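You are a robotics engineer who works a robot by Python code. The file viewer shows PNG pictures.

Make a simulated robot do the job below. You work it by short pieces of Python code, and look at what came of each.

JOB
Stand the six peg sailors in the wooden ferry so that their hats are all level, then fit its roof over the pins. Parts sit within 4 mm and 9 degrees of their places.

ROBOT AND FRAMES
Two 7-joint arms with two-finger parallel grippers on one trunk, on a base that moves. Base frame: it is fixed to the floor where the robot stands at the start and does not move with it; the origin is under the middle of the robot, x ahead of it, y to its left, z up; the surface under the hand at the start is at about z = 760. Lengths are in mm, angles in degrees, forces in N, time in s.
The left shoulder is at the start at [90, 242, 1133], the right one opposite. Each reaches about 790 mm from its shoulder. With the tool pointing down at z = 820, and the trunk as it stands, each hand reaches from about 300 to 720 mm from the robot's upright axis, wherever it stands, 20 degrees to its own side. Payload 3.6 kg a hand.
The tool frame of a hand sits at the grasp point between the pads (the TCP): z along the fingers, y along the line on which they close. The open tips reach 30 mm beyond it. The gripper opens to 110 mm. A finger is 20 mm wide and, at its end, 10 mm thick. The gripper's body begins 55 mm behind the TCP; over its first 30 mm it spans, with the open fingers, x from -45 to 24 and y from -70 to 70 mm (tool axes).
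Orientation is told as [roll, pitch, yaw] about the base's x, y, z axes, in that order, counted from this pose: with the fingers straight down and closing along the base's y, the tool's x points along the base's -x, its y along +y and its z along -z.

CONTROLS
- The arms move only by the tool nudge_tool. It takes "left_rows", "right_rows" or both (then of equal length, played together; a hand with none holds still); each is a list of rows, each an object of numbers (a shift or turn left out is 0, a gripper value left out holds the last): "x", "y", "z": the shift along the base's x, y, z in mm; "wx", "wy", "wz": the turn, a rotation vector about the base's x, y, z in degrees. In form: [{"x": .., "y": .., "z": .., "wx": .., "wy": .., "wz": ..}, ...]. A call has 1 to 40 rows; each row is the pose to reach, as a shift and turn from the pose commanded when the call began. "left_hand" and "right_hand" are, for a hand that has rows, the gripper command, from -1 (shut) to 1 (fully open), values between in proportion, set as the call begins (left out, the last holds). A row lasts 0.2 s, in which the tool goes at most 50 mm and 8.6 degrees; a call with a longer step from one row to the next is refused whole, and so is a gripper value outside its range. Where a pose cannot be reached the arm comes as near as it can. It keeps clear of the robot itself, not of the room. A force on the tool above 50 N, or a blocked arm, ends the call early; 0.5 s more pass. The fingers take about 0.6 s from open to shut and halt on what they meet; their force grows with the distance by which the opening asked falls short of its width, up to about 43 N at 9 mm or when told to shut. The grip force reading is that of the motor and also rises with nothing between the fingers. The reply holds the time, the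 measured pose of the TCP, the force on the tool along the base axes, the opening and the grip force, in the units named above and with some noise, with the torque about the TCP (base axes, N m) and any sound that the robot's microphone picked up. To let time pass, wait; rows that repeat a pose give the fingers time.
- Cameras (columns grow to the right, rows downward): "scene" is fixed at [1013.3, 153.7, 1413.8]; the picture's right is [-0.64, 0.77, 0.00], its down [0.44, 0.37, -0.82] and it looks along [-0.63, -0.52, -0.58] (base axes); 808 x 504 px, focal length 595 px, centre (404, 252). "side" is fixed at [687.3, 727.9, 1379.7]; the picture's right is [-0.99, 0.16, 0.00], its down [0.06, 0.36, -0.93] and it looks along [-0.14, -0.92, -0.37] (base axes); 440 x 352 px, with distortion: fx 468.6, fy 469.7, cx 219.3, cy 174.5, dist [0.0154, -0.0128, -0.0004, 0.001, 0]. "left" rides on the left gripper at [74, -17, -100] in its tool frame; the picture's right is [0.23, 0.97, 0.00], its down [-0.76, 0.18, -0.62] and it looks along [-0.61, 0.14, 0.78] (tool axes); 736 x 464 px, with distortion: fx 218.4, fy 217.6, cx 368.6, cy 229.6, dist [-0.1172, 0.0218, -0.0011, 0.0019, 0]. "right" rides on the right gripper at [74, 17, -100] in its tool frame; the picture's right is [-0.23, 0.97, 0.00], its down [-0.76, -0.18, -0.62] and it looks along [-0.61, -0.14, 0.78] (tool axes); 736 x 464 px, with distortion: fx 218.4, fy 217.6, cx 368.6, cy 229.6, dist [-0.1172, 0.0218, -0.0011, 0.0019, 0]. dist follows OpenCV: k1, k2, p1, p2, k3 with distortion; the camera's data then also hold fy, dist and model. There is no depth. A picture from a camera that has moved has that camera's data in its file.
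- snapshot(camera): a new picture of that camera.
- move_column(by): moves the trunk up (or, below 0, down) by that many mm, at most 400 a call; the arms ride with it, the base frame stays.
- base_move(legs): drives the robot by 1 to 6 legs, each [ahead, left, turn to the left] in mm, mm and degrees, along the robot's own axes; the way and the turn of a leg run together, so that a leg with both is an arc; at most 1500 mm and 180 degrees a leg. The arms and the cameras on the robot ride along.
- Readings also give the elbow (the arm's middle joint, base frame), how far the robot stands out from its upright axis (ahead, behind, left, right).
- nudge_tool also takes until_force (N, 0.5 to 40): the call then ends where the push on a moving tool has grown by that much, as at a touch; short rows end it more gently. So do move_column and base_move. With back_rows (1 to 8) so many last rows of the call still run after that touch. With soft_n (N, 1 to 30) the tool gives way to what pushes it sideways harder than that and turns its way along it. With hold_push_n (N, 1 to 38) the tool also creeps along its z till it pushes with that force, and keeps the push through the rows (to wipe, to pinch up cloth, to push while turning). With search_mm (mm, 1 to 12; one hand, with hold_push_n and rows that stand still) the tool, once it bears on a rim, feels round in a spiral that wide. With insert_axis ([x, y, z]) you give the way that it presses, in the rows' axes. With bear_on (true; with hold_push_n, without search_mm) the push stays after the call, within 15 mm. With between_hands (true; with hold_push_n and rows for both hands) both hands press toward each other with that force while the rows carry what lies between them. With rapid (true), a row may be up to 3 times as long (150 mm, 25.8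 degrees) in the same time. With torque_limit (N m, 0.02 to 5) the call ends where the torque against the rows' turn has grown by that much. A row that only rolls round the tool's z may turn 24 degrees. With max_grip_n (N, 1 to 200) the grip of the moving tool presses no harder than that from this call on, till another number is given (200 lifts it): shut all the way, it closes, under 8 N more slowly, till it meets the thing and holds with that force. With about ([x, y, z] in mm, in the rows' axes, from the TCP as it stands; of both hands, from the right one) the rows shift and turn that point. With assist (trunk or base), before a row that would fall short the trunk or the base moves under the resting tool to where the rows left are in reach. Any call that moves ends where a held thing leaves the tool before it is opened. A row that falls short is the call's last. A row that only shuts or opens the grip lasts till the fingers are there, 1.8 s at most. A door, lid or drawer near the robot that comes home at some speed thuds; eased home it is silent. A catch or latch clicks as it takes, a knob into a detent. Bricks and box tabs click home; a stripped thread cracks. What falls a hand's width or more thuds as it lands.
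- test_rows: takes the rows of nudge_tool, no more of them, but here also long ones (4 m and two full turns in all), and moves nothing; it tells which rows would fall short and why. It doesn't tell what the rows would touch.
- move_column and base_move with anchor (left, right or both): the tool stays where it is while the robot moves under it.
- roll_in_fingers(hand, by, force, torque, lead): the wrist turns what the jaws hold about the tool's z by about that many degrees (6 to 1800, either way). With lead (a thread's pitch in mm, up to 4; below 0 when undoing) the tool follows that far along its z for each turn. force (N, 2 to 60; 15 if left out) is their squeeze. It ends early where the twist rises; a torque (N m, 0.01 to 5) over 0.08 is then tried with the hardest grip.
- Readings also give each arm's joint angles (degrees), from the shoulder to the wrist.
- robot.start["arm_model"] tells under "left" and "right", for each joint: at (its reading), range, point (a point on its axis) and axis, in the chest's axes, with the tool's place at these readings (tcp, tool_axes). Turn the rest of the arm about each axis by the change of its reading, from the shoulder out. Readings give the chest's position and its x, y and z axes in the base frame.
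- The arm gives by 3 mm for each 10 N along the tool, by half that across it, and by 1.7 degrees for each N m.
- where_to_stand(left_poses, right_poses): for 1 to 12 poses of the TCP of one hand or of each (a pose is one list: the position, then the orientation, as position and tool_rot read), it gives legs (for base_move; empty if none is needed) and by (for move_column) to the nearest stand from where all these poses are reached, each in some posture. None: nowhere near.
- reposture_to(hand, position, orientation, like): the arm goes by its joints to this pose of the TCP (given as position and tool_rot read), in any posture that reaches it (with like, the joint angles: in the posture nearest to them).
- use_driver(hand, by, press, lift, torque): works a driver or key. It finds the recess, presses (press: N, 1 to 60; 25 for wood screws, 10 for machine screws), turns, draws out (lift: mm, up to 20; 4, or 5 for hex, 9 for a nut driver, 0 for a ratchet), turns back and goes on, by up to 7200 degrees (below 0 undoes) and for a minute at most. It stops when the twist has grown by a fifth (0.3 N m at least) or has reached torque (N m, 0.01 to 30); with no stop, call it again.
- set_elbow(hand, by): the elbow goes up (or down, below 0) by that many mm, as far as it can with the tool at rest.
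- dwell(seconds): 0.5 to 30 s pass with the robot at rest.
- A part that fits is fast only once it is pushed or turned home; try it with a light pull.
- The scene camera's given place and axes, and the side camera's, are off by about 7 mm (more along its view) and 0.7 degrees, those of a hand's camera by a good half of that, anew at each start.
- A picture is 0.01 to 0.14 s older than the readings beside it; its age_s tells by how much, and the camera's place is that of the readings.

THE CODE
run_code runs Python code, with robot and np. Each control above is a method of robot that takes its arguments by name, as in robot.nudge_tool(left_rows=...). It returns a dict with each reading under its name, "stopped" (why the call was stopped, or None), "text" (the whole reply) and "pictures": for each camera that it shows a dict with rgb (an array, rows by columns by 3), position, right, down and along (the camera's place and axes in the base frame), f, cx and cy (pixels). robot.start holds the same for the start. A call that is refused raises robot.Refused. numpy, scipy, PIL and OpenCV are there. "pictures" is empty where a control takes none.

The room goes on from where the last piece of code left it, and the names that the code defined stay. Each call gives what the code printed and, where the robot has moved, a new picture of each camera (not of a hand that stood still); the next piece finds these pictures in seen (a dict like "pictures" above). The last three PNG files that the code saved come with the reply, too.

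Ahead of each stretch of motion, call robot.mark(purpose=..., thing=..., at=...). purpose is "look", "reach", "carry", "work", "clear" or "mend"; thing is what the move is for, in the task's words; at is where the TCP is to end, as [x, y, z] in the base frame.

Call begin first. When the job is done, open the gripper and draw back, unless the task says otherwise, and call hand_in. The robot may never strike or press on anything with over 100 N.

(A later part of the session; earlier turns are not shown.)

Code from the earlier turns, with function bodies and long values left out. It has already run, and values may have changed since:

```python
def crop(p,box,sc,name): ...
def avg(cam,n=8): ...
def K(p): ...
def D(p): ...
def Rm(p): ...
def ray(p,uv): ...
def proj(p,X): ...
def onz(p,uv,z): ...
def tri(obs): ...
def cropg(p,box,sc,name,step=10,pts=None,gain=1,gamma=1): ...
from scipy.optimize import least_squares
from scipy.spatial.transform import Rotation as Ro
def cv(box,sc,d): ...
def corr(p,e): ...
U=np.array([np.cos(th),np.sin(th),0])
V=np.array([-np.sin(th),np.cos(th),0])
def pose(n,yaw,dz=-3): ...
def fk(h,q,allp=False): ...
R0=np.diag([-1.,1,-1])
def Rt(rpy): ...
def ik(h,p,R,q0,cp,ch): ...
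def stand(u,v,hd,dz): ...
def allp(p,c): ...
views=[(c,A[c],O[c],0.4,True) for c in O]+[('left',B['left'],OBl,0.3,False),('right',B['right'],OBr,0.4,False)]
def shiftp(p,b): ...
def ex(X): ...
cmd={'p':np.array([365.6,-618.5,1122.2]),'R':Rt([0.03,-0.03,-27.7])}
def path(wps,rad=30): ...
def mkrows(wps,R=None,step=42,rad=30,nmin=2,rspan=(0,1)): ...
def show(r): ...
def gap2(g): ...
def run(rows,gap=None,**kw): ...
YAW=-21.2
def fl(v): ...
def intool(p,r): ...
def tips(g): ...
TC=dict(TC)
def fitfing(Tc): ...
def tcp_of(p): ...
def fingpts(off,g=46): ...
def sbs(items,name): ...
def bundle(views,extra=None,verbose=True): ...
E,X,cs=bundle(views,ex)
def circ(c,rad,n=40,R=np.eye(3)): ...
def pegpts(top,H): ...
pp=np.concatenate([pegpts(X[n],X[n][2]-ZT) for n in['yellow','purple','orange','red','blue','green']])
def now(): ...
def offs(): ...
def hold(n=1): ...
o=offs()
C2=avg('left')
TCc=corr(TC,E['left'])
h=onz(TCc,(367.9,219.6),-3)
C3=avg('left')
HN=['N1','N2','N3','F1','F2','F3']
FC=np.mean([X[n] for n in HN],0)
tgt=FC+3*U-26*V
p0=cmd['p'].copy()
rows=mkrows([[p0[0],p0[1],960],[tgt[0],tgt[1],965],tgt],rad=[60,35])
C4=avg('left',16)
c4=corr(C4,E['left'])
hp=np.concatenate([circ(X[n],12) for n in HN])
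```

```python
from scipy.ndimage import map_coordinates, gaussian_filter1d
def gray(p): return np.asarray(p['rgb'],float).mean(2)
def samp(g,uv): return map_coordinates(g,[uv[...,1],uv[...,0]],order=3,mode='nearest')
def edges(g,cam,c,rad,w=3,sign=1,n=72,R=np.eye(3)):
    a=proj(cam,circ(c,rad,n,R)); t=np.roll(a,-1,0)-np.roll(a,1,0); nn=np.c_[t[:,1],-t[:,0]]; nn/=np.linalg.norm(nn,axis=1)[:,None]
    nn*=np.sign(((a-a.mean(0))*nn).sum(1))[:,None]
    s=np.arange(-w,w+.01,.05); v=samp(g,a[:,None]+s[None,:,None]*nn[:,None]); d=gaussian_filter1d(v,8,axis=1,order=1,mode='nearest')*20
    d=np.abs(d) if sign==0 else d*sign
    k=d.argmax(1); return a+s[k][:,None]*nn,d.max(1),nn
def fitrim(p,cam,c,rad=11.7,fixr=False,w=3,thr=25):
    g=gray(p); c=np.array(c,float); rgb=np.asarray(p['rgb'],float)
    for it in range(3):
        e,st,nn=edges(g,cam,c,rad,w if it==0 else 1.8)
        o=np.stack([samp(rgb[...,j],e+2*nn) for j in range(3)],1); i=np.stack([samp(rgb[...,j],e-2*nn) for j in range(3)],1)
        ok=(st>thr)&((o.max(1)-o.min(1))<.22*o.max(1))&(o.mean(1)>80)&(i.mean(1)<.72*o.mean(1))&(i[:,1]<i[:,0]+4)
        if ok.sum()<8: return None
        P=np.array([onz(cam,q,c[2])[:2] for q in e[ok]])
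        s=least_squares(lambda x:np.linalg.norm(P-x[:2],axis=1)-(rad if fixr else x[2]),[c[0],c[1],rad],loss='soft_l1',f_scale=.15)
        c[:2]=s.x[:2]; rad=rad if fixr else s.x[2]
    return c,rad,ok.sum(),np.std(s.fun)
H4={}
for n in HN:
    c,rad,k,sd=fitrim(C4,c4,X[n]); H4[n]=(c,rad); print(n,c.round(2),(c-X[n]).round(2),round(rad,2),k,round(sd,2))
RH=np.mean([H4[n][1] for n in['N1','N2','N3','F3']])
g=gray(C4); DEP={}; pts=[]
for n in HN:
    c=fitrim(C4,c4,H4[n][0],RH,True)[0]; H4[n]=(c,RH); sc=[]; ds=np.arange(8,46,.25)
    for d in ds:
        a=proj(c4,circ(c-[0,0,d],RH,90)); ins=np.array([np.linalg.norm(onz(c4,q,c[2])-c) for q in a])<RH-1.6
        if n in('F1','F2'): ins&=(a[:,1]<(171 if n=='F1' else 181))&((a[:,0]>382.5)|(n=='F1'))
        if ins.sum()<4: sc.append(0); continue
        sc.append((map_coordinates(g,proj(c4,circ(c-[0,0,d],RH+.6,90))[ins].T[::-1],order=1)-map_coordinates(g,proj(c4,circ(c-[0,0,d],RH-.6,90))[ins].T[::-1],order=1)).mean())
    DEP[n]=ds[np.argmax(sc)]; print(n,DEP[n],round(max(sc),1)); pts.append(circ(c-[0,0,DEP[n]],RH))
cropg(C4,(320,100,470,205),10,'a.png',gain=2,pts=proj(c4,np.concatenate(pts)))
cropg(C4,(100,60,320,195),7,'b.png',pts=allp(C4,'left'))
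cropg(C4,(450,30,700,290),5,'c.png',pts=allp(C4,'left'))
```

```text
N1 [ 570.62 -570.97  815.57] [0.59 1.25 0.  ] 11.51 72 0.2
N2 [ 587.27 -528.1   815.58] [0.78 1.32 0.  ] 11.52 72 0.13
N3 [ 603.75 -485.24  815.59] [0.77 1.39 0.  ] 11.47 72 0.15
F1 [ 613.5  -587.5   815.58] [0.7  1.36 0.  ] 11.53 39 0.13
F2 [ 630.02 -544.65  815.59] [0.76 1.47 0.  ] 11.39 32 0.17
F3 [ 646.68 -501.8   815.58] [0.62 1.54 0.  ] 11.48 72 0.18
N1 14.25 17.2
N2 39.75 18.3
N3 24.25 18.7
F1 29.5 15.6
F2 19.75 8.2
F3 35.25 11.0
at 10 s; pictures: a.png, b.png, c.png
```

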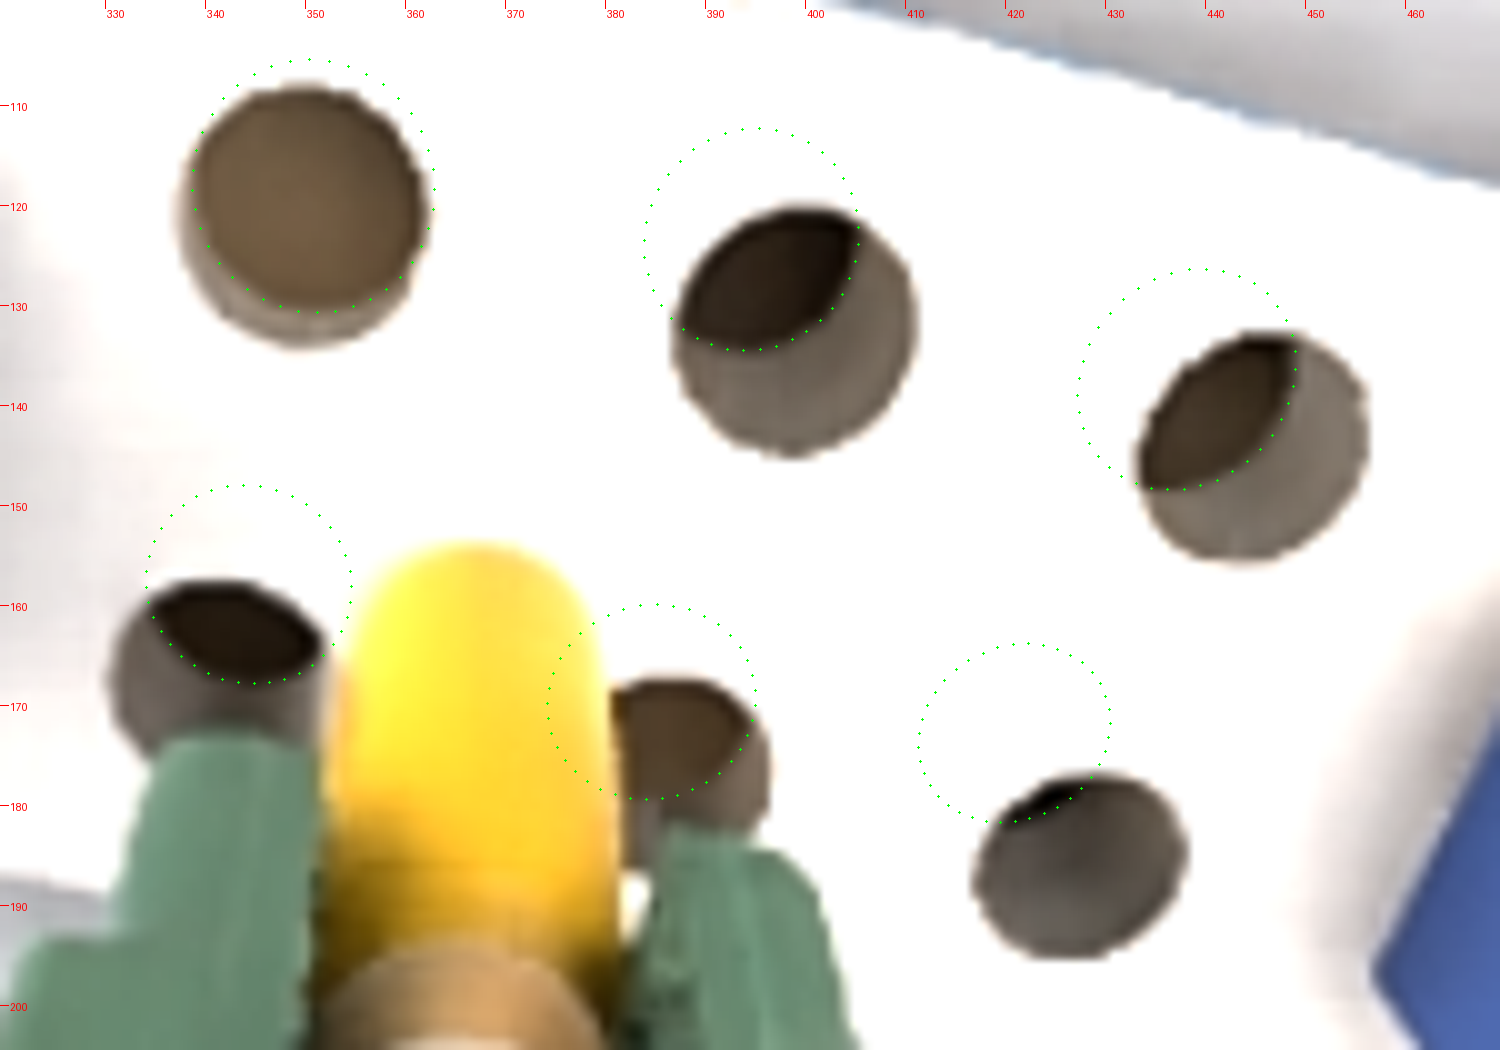

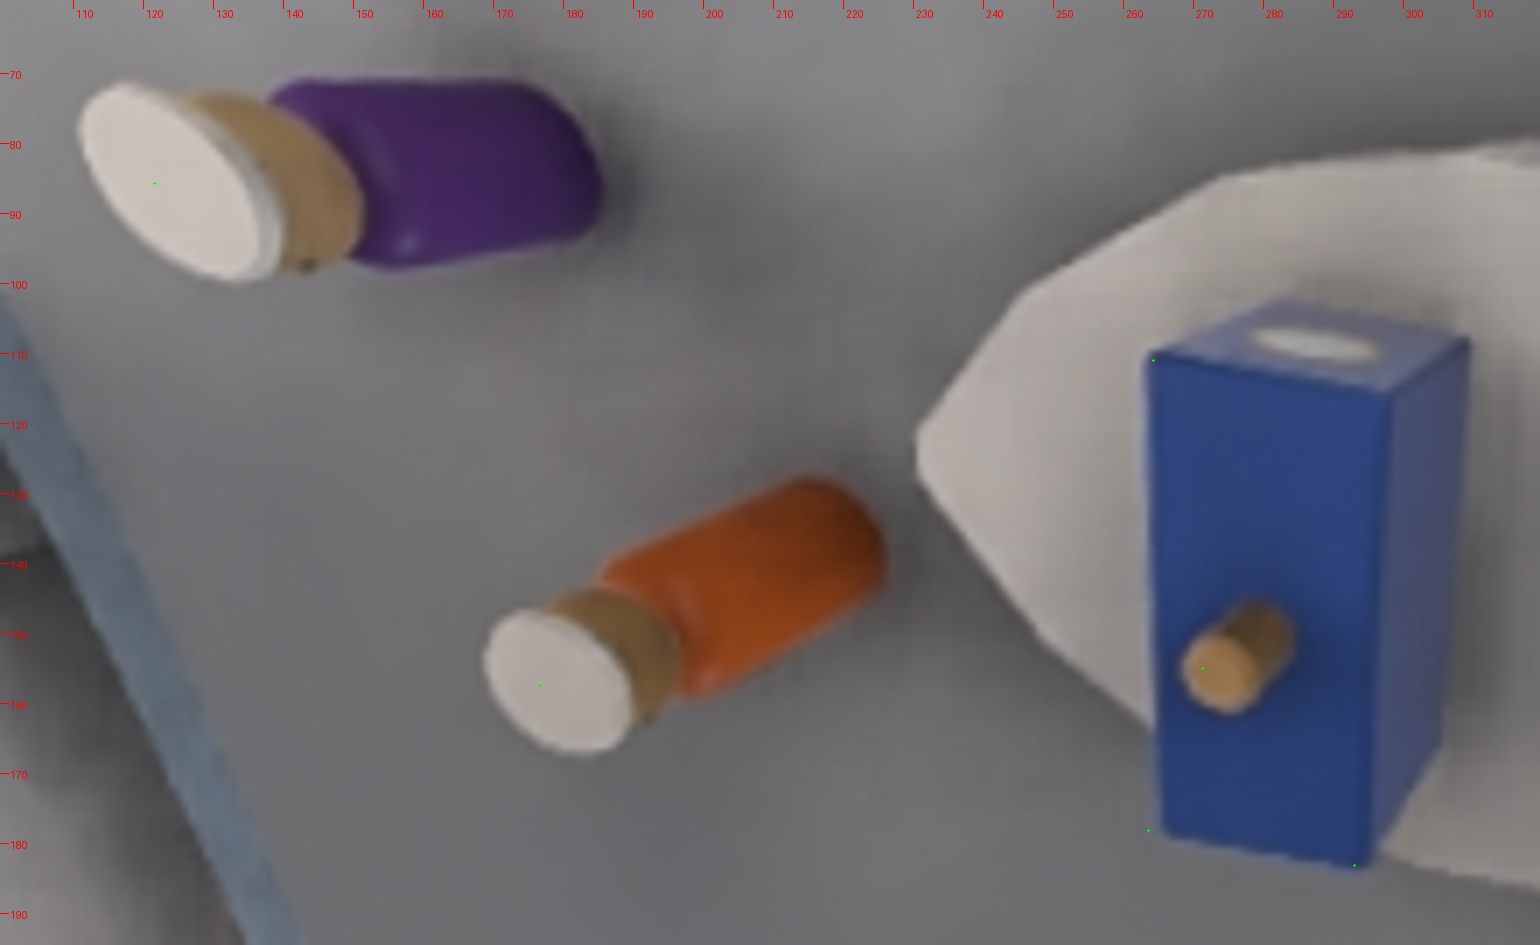

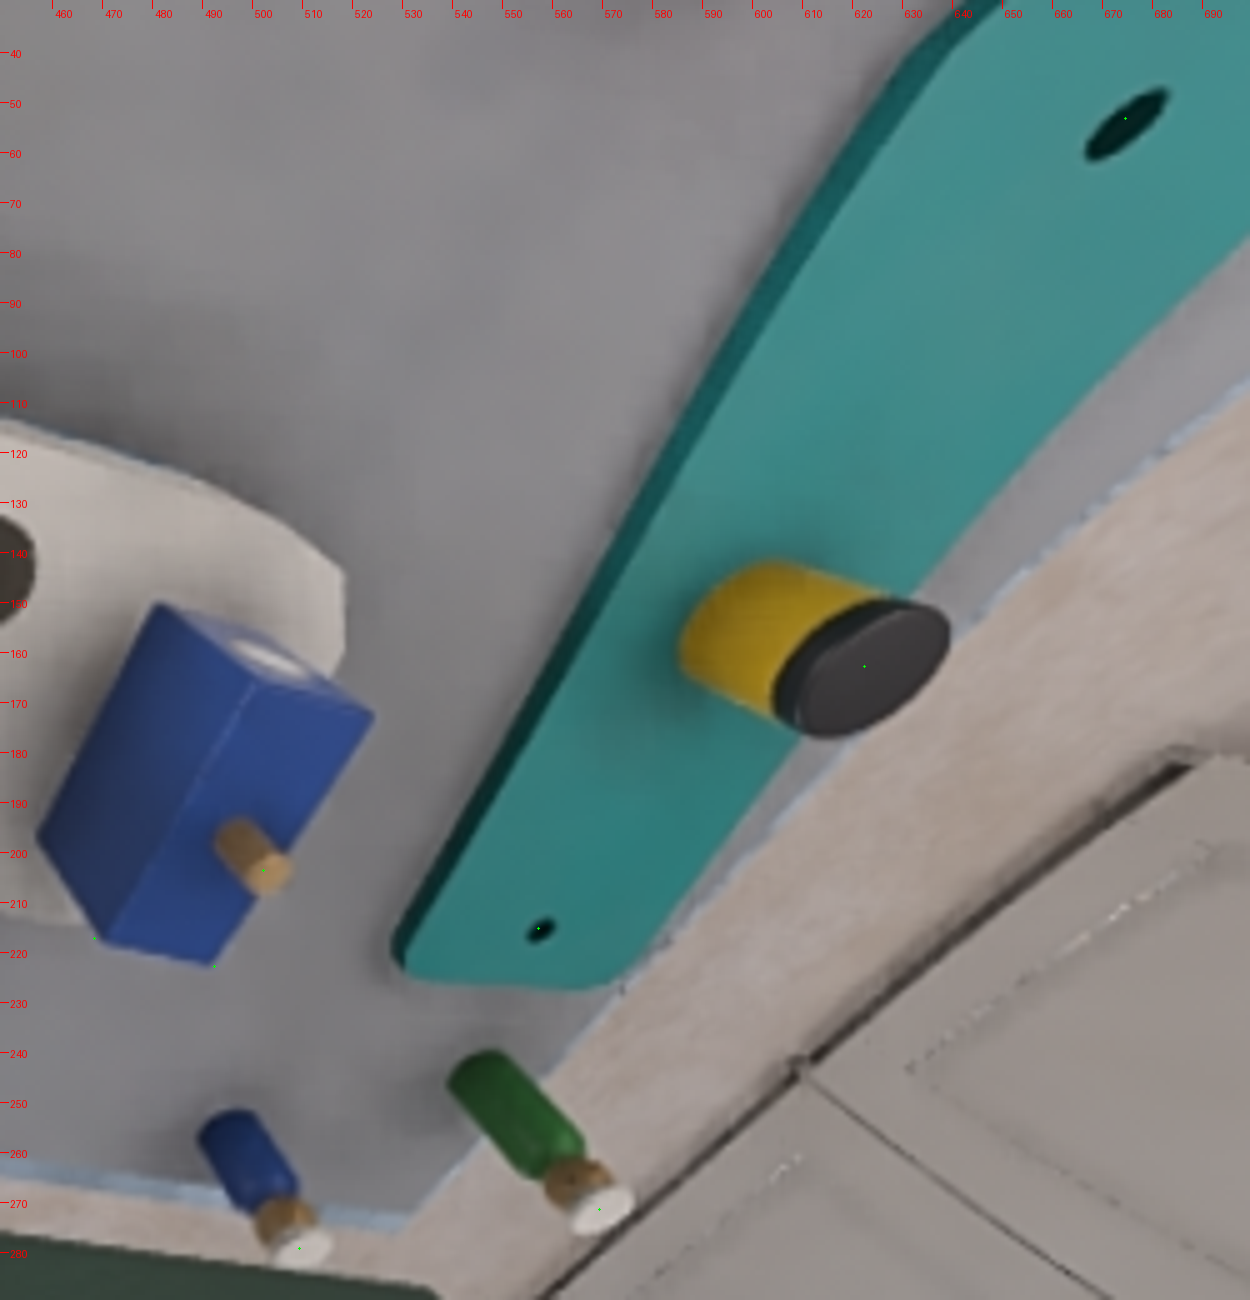

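```python
OC4={n:proj(c4,H4[n][0])[0] for n in HN}
OC4.update(cv((100,60),7,dict(purple=(173,184),orange=(557,684),pinB=(1220,672),bNb=(1147,353),bFb=(1164,835),bFs=(1368,869))))
OC4.update(cv((450,30),5,dict(rhN=(1126,124),rhF=(541,930),funnel=(871,673),pinS=(272,874),sFb=(104,944),sFs=(209,965),green=(602,1210),blue=(303,1249))))
views.append(('left',C4,OC4,0.25,False))
E,X,cs=bundle(views,ex); TCc=corr(TC,E['left'])
def sil(cam,a,b,rad,ts):
    ax=(b-a)/np.linalg.norm(b-a); out=[];nr=[]
    for sgn in(1,-1):
        for t in ts:
            c=a+(b-a)*t; d=cam['position']-c; d-=ax*(d@ax); Ld=np.linalg.norm(d); d/=Ld; e=np.cross(ax,d)
            n=d*rad/Ld+sgn*e*np.sqrt(1-(rad/Ld)**2); out.append(c+rad*n); nr.append(n)
    return np.array(out),np.array(nr)
def arc(cam,a,b,c,rad,angs):
    ax=(b-a)/np.linalg.norm(b-a); d=cam['position']-c; d-=ax*(d@ax); d/=np.linalg.norm(d); e=np.cross(ax,d)
    n=np.array([d*np.cos(t)+e*np.sin(t) for t in np.radians(angs)]); return c+rad*n,n
def findedge(rgb,a,nn,w):
    s=np.arange(-w,w+.01,.05); uv=a[:,None]+s[None,:,None]*nn[:,None]
    d=np.sqrt(sum(gaussian_filter1d(samp(rgb[...,j],uv),8,axis=1,order=1,mode='nearest')**2 for j in range(3)))*20
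    k=d.argmax(1); return a+s[k][:,None]*nn,d.max(1)
def pegfit(p,H,z0=-3.,cam=None,x0=None,rad=None,vis=None):
    cam=cam or TCc; rgb=np.asarray(p['rgb'],float)[:300,:]
    def model(x):
        a=np.array([x[0],x[1],z0]);b=np.array([x[2],x[3],z0+H]); rr=rad or x[4]
        parts=[sil(cam,a,b,rr,np.linspace(min(.75,48/H),.96,7)),arc(cam,a,b,b,rr,np.linspace(-75,75,17)),arc(cam,a,b,a,9.4,np.linspace(115,245,14))]
        Pn=np.concatenate([q[0] for q in parts]);N=np.concatenate([q[1] for q in parts])
        ax=(b-a)/H; T=np.r_[np.tile(ax,(14,1)),np.cross(ax,N[14:])]
        uv=proj(cam,Pn); t=proj(cam,Pn+.1*T)-uv; nn=np.c_[t[:,1],-t[:,0]]; nn/=np.linalg.norm(nn,axis=1)[:,None]
        return uv,nn
    x=np.array([0,0,0,0,10.7]) if x0 is None else np.array(x0,float)
    for w in(3.5,2,1.5):
        uv,nn=model(x); e,st=findedge(rgb,uv,nn,w); wt=np.clip(st/15,0,1)
        s=least_squares(lambda y:np.r_[((model(y)[0]-e)*nn).sum(1)*wt,(y[4]-10.7)*.1],x,loss='soft_l1',f_scale=.25); x=s.x
    if vis: cropg(p,(325,135,415,245),9,vis,pts=model(x)[0])
    return x,np.std(s.fun)
for nm,p in [('a',C2),('b',C3),('c',C4)]:
    x,sd=pegfit(p,78,vis=nm+'.png'); print(x.round(2),round(sd,2))
```

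```text
base [-1.18 -0.28 -0.07]
[[ 0.42 -0.   -0.05 -0.01 -0.06  0.03]
 [ 0.09 -0.03 -0.04 -0.   -0.01 -0.01]
 [-0.13  0.02  0.05  0.01  0.01 -0.06]
 [-0.38 -0.05 -0.02 -0.01  0.01  0.06]]
scene [ 6.36  1.6  -7.88 -0.23 -0.2   0.13] +- [2.66 2.37 2.62 0.14 0.16 0.16]
side [-1.83  1.44  1.03  0.29 -0.2   0.07] +- [3.4  3.13 4.03 0.13 0.15 0.19]
right [-0.01 -0.13  7.2  -0.08  0.1  -0.05] +- [1.42 1.7  1.39 0.18 0.13 0.12]
left [ 0.59  4.05  5.55 -0.16 -0.1  -0.31] +- [0.26 0.31 0.41 0.11 0.09 0.09]
F1 [ 613.6 -588.1  814.8] +- [0.7 0.6 0.8] maxres 0.2
F2 [ 630.2 -545.2  814.8] +- [0.7 0.6 0.8] maxres 0.3
F3 [ 646.8 -502.1  814.8] +- [0.8 0.6 0.8] maxres 0.2
N1 [ 570.6 -571.5  814.8] +- [0.6 0.5 0.8] maxres 0.2
N2 [ 587.2 -528.5  814.8] +- [0.6 0.5 0.8] maxres 0.3
N3 [ 603.6 -485.5  814.8] +- [0.7 0.6 0.8] maxres 0.2
bFb [ 595.7 -647.   856.2] +- [0.6 0.6 0.8] maxres 0.5
bFs [ 604.1 -623.   856.9] +- [0.7 0.6 0.9] maxres 0.3
bNb [ 544.2 -627.6  855. ] +- [0.5 0.6 1.1] maxres 1.5
blue [ 818.3 -371.3  823.1] +- [1.2 1.  1. ] maxres 0.1
funnel [ 647.3 -273.3  811.7] +- [1.  1.  0.9] maxres 0.3
green [ 805.7 -285.3  833.3] +- [1.3 1.1 1. ] maxres 0.2
orange [ 565.9 -733.7  838.1] +- [0.6 0.7 0.9] maxres 0.3
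pinB [ 574.  -625.5  869.9] +- [0.6 0.5 0.7] maxres 0.3
pinS [ 642.3 -447.7  870.2] +- [0.8 0.7 0.7] maxres 0.4
purple [ 503.  -752.3  828.7] +- [0.6 0.5 0.8] maxres 0.3
red [ 500.9 -325.5  843.3] +- [0.9 0.9 0.9] maxres 0.1
rhF [ 741.  -293.1  776.7] +- [1.1 1.  1. ] maxres 0.3
rhN [ 555.3 -253.   776.7] +- [0.9 1.  1. ] maxres 0.2
sFb [ 664.  -469.2  856.4] +- [0.9 0.7 0.9] maxres 0.3
sFs [ 672.4 -446.6  856.5] +- [0.9 0.7 0.9] maxres 0.6
yellow [ 423.9 -757.1  848.5] +- [0.6 0.5 1. ] maxres 0.3
[ 1.1   0.75 -0.37  0.59 10.98] 0.25
[ 0.29 -0.65 -0.89  0.69 11.  ] 0.23
[ 0.45 -0.87 -1.23  0.54 11.19] 0.44
at 10 s; pictures: a.png, b.png, c.png
```

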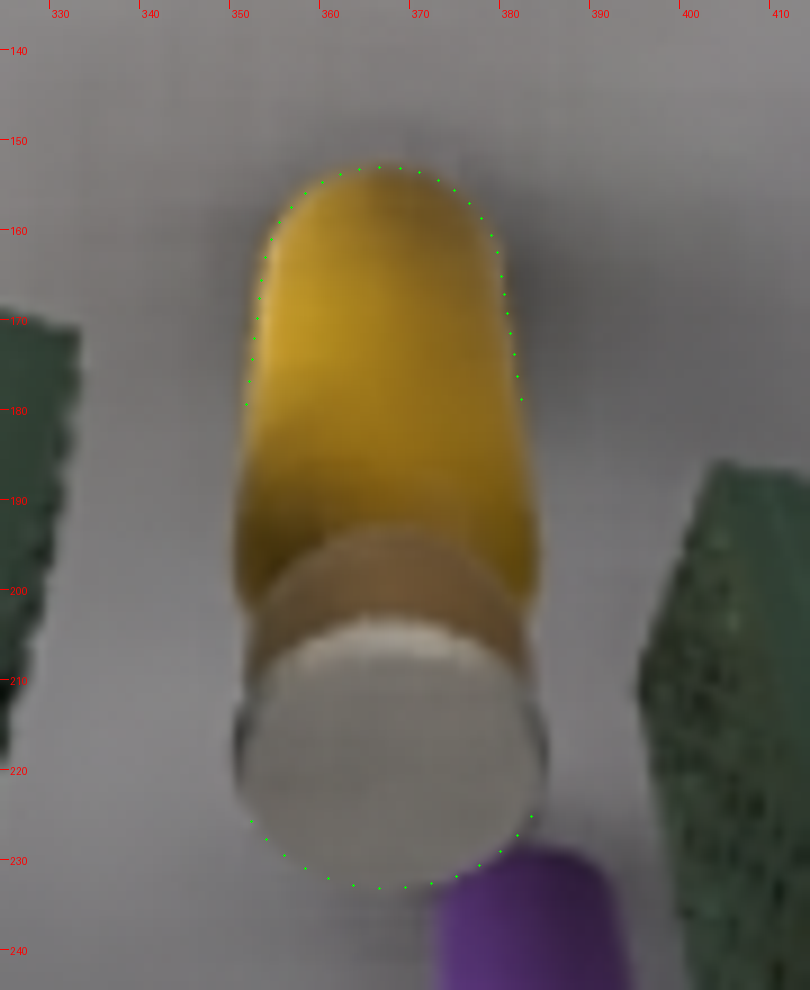

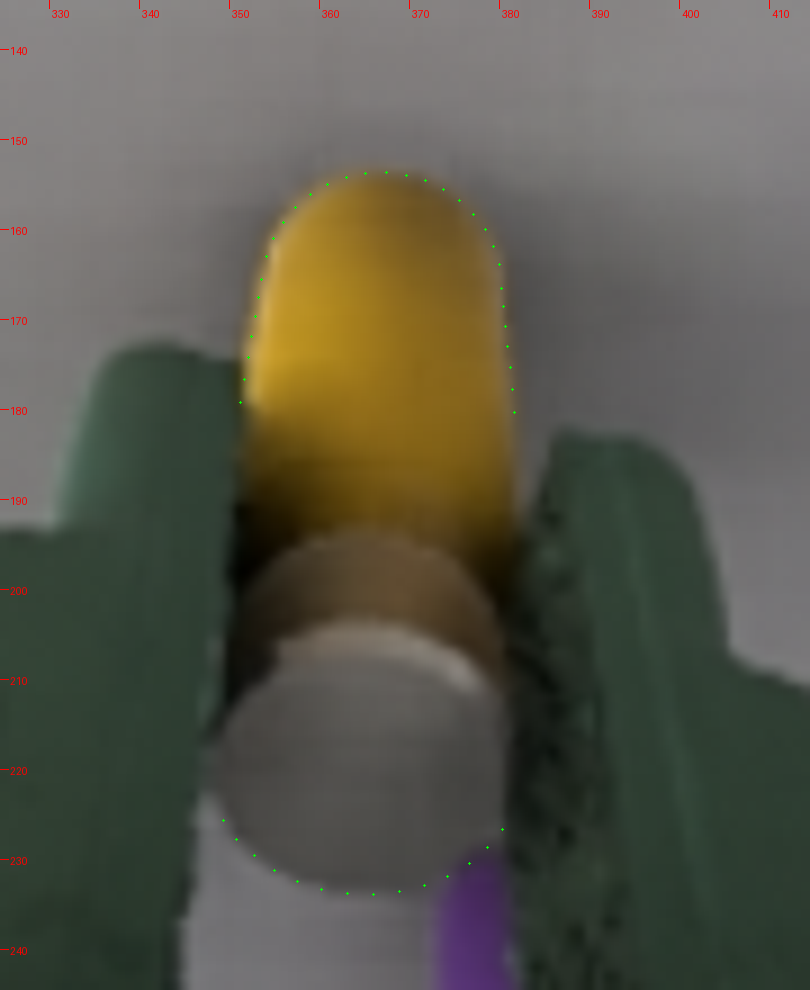

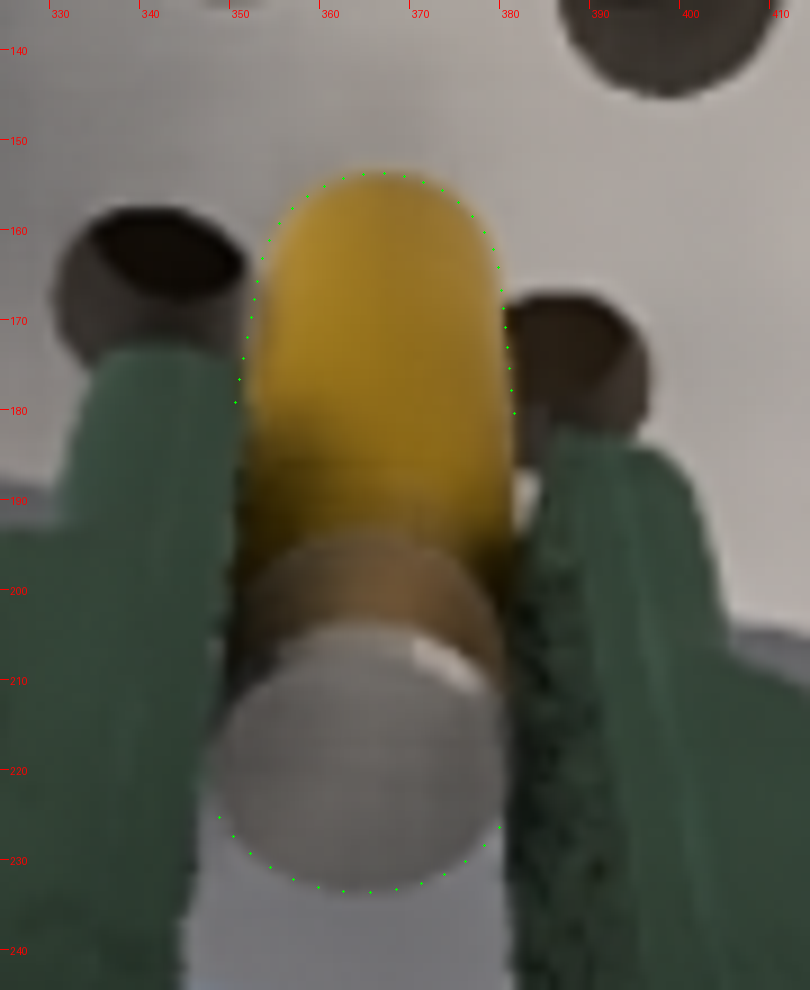

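```python
print(pegfit(C2,77,-.7,rad=11)[0].round(2))
xp=pegfit(C3,77,-.7,rad=11)[0]; print(xp.round(2))
ZD=X['N2'][2]
def locate(p,free,vis=None):
    """camera pose refitted (shift only) to the rims of the free holes; returns camera, TCP, tool axes"""
    cam=corr(p,E['left']); d=np.zeros(3); ob={}
    for n in free:
        o=fitrim(p,cam,X[n],11.55,True)
        if o is not None and o[2]>=28 and o[3]<.35: ob[n]=(proj(cam,o[0])[0],o[2],o[3])
    def f(d):
        c=dict(cam); c['position']=cam['position']+d
        return np.r_[np.concatenate([(proj(c,X[n])[0]-ob[n][0])/.12*(ob[n][1]/72) for n in ob]),d/[5,5,.8]]
    s=least_squares(f,d); cam['position']=cam['position']+s.x
    t,R=tcp_of(p); print('holes used',{n:(int(v[1]),round(float(v[2]),2)) for n,v in ob.items()},'shift',s.x.round(2),'res',np.abs(s.fun).max().round(1))
    return cam,t+s.x,R
cam,t4,R4=locate(C4,HN); print(t4,t4-cmd['p'])
def upright(x,Heff):
    ax=np.array([x[2]-x[0],x[3]-x[1],Heff]); ax/=np.linalg.norm(ax)
    R=Rt([0,0,YAW]); a=R@ax; return Ro.from_rotvec(np.cross(a,[0,0,-1])).as_matrix()@R
Rg=upright(xp,77); foot=np.array([xp[2],xp[3],-.7+78.8])
print(Ro.from_matrix(Rg@R0).as_euler('xyz',degrees=True))
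off=t4-cmd['p']
T=X['N2']+[0,0,5]-Rg@foot
robot.mark(purpose='carry',thing='yellow peg sailor',at=fl(T-[0,0,44.5]))
r=run(mkrows([T-off+[0,0,12],T-off],Rg,step=20,rad=12))
C5=avg('left'); cam,t5,R5=locate(C5,[n for n in HN if n!='N2'])
xq=pegfit(C5,77,-.7,rad=11,x0=xp)[0]; print(xq.round(2))
print('foot-hole',(t5+R5@foot-X['N2']).round(2),'off',(t5-cmd['p']).round(2))
cropg(C5,(300,120,440,240),9,'a.png',pts=proj(cam,np.concatenate([circ(X[n],11.55) for n in HN])))
```

```text
[-0.93  1.27 -0.73  0.66 10.7 ]
[-1.74 -0.26 -1.21  0.78 10.7 ]
holes used {'N1': (72, 0.2), 'N2': (72, 0.13), 'N3': (72, 0.15), 'F1': (39, 0.13), 'F2': (32, 0.18), 'F3': (72, 0.18)} shift [-0.14 -0.46 -0.17] res 0.4
[ 600.33735816 -560.73263522  926.10813066] [-0.97285403  2.35031479  1.10813066]
[ -0.77390333  -0.39063845 -21.19736174]
t 12.5 stop None | pos [587.2, -528.0, 897.8] rot [-0.8, -0.1, -21.3] cmd [ 586.6 -530.   896.8] F [0.3, 0.3, 0.2] M [0.01, -0.01, -0.01] gap 20.4 grip 22.7 q [113.2, 33.5, -113.8, 102.1, 120.7, -83.6, 95.8] chest [134.3, -461.3, 1137.3]
{"left joints allow a turn about the tool's z of": [300.0, -90.0]}
holes used {'N1': (72, 0.14), 'N3': (72, 0.11), 'F1': (58, 0.16)} shift [-0.03 -0.58 -0.64] res 1.3
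[-1.64 -0.51 -1.06  0.65 10.7 ]
foot-hole [ 1.85 -0.73  5.31] off [1.15 1.65 1.42]
at 12 s; pictures: scene, left, side, a.png
```

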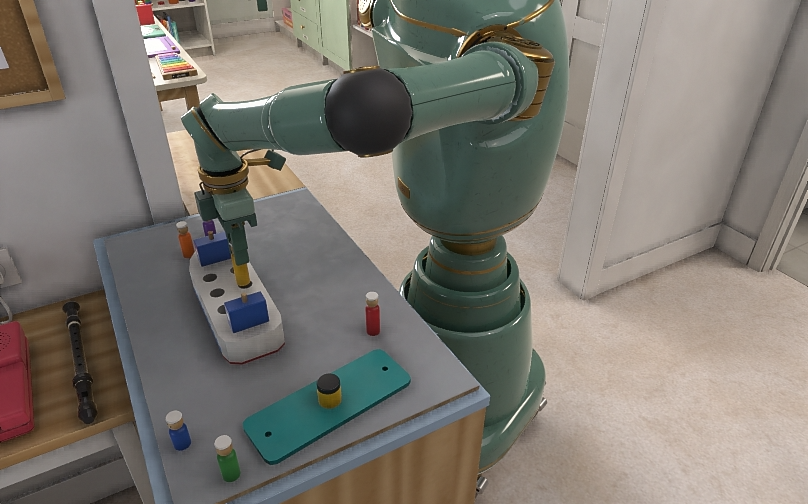

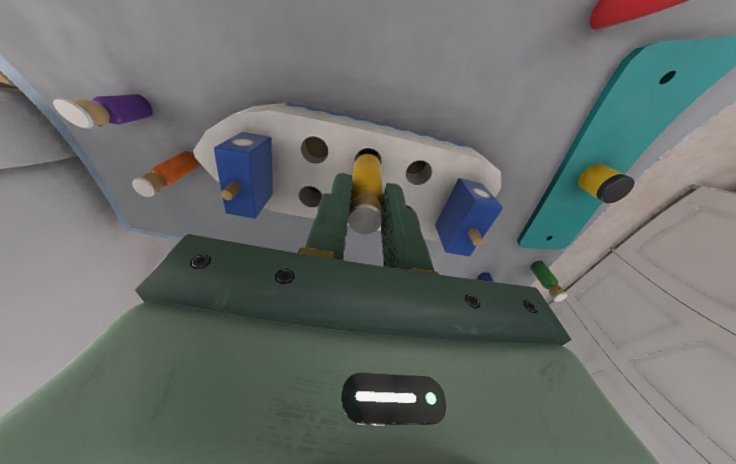

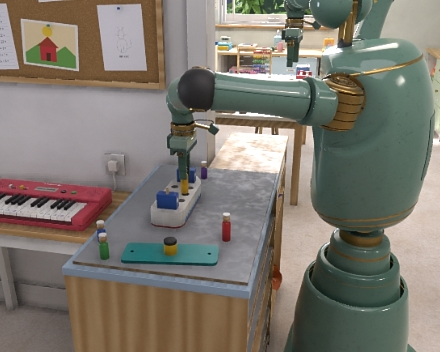

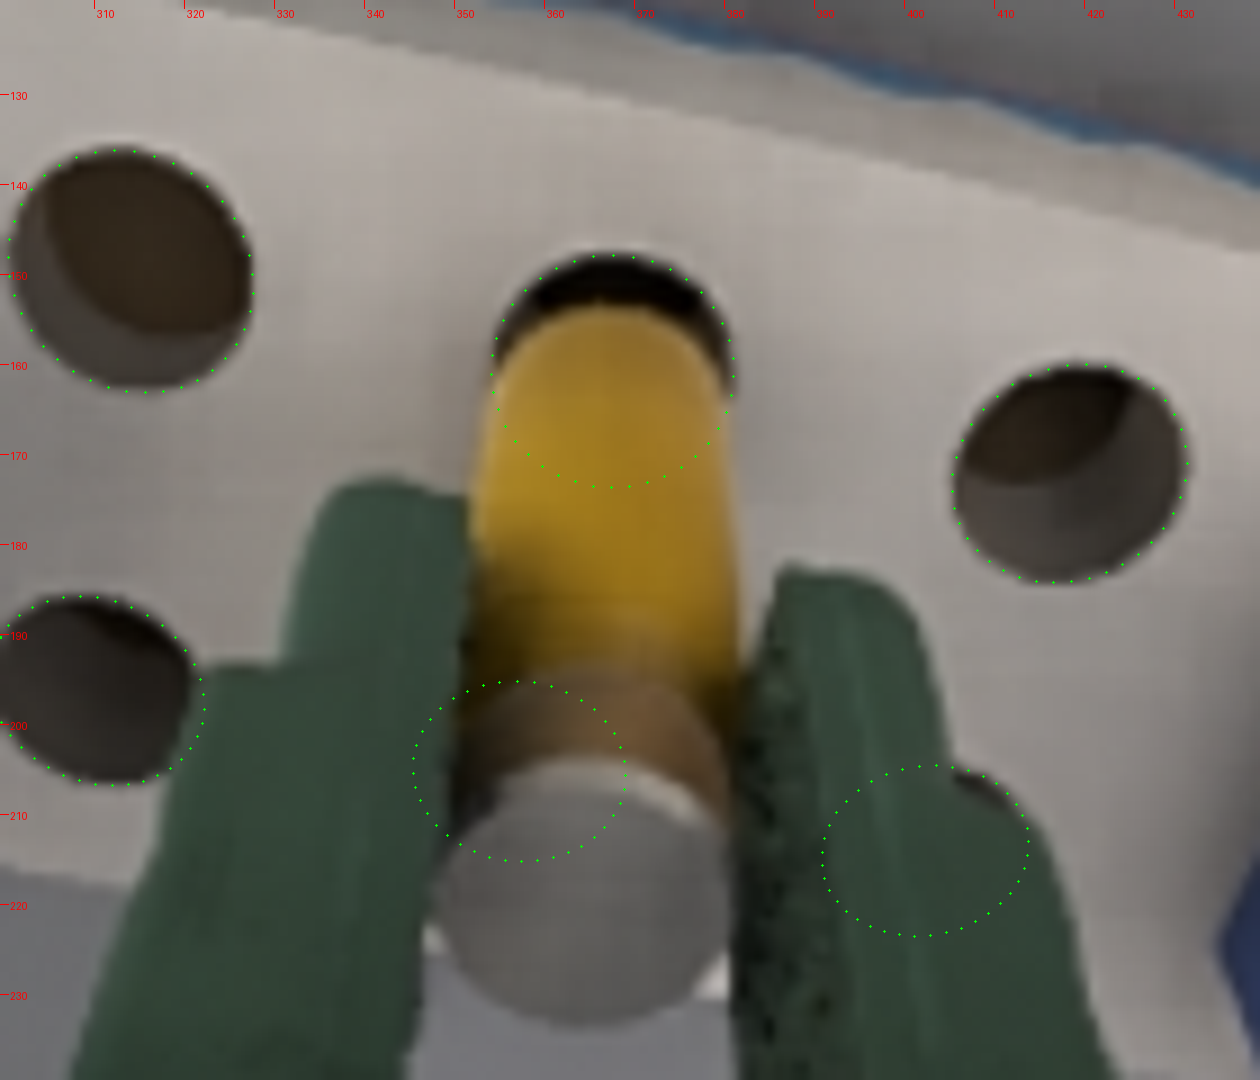

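```python
e=t5+R5@foot-X['N2']
r=run([dict(x=-e[0],y=-e[1],z=-2.),dict(x=-e[0],y=-e[1],z=-4.)])
C6=avg('left'); cam,t6,R6=locate(C6,[n for n in HN if n!='N2'])
print('foot-hole',(t6+R6@foot-X['N2']).round(2),'off',(t6-cmd['p']).round(2))
cropg(C6,(300,120,440,240),9,'a.png',pts=proj(cam,np.concatenate([circ(X[n],11.55) for n in HN])))
```

```text
t 13.1 stop None | pos [585.7, -527.7, 892.8] rot [-0.8, -0.1, -21.3] cmd [ 584.8 -529.3  892.8] F [0.2, -0.3, 0.4] M [0.03, 0.0, 0.01] gap 20.4 grip 23.0 q [112.8, 33.4, -113.9, 102.6, 119.9, -83.1, 96.4] chest [134.4, -461.3, 1137.2]
{"left joints allow a turn about the tool's z of": [300.0, -90.0]}
holes used {'N1': (72, 0.13), 'N3': (72, 0.14), 'F1': (55, 0.16)} shift [-0.17 -0.97 -0.08] res 1.1
foot-hole [-0.63 -0.62  0.67] off [0.62 0.98 0.79]
at 13 s; pictures: scene, left, side, a.png
```

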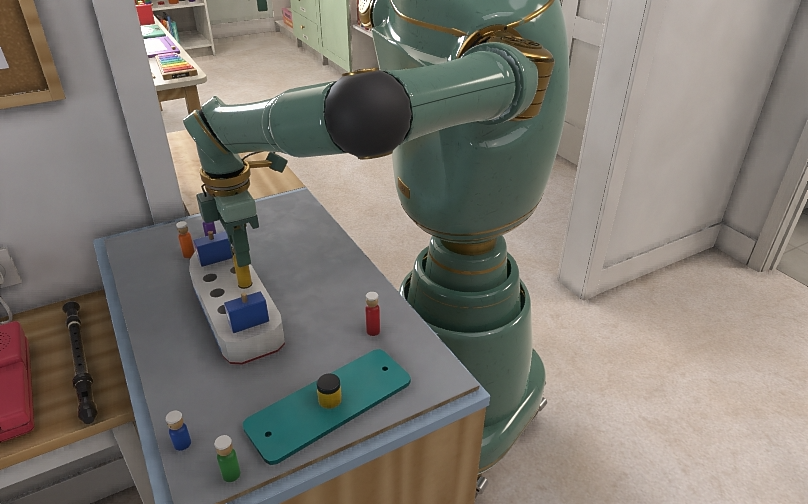

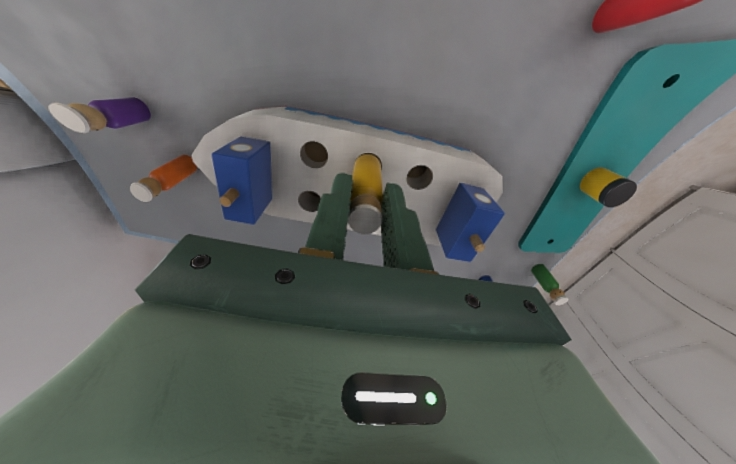

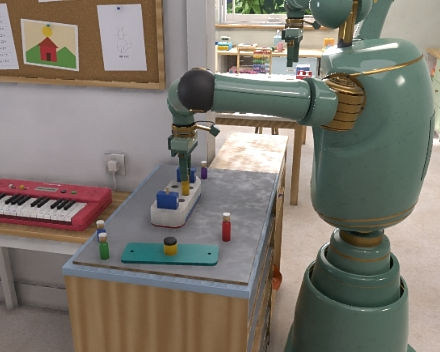

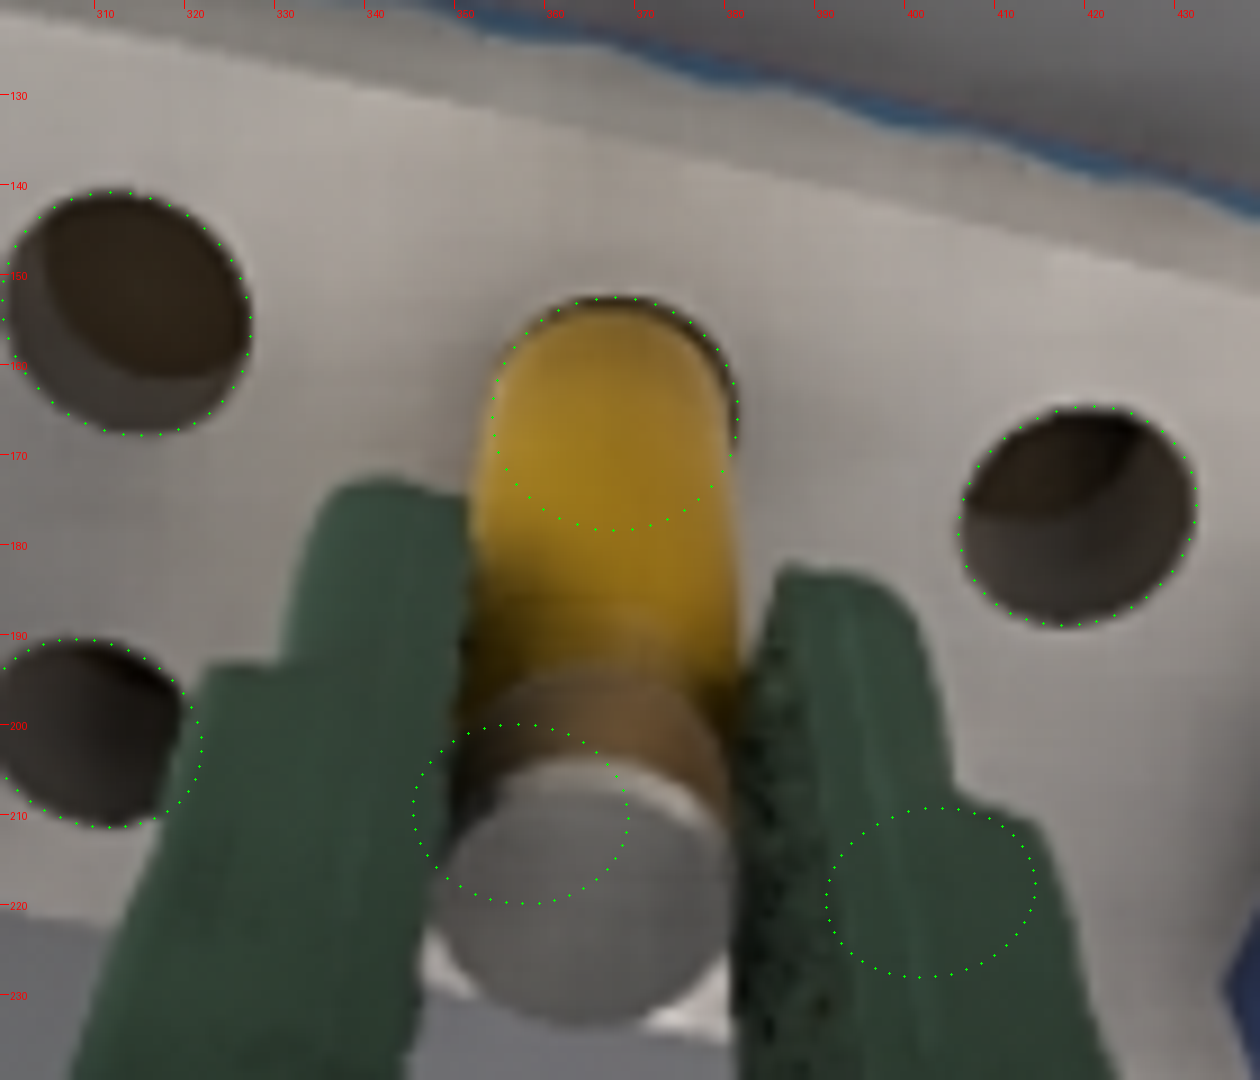

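```python
def insrows(e,depth,extra=0.3):
    h=e[2]; zs=[]
    if h>3.5: zs.append(h-(h-1.5)/2)
    zs+=[min(1.5,h-.2),-.5,-2.5,-5.5]
    end=-depth-extra; n=int(np.ceil((zs[-1]-(end+2))/5)); zs+=list(np.linspace(zs[-1],end+2,n+1)[1:])+[end]
    return [dict(x=float(-e[0]),y=float(-e[1]),z=float(z-h)) for z in zs]
e=t6+R6@foot-X['N2']
r=run(insrows(e,39.5),until_force=6)
print(r['text'][:300])
C7=avg('left'); cam,t7,R7=locate(C7,['N1','N3'])
print('foot-hole',(t7+R7@foot-X['N2']).round(2),'off',(t7-cmd['p']).round(2))
cropg(C7,(280,130,460,260),7,'a.png',pts=proj(cam,np.concatenate([circ(X[n],11.55) for n in HN])))
```

```text
t 15.7 stop None | pos [585.1, -527.2, 852.7] rot [-0.8, -0.1, -21.3] cmd [ 585.4 -528.6  852.3] F [0.0, 1.2, 2.3] M [0.1, 0.01, 0.0] gap 20.4 grip 22.7 q [107.7, 32.6, -114.8, 100.8, 114.2, -79.5, 95.6] chest [134.3, -461.2, 1137.3]
{"left joints allow a turn about the tool's z of": [280.0, -90.0]}
time_s: 15.7
left_position: [585.1, -527.2, 852.7]
left_tool_rot: [-0.8, -0.1, -21.3]
left_ft_force: [0.0, 1.2, 2.3]
left_moment: [0.1, 0.01, 0.0]
left_finger_gap: 20.4
left_grip_force: 22.7
left_joint angles: [107.7, 32.6, -114.8, 100.8, 114.2, -79.5, 95.6]
left_elbow: [578.9, -253.0, 1152.2]
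right
holes used {'N1': (69, 0.1), 'N3': (72, 0.11)} shift [0.27 0.25 0.06] res 0.3
foot-hole [ -0.43  -0.53 -38.86] off [0.17 0.49 1.73]
at 16 s; pictures: scene, left, side, a.png
```

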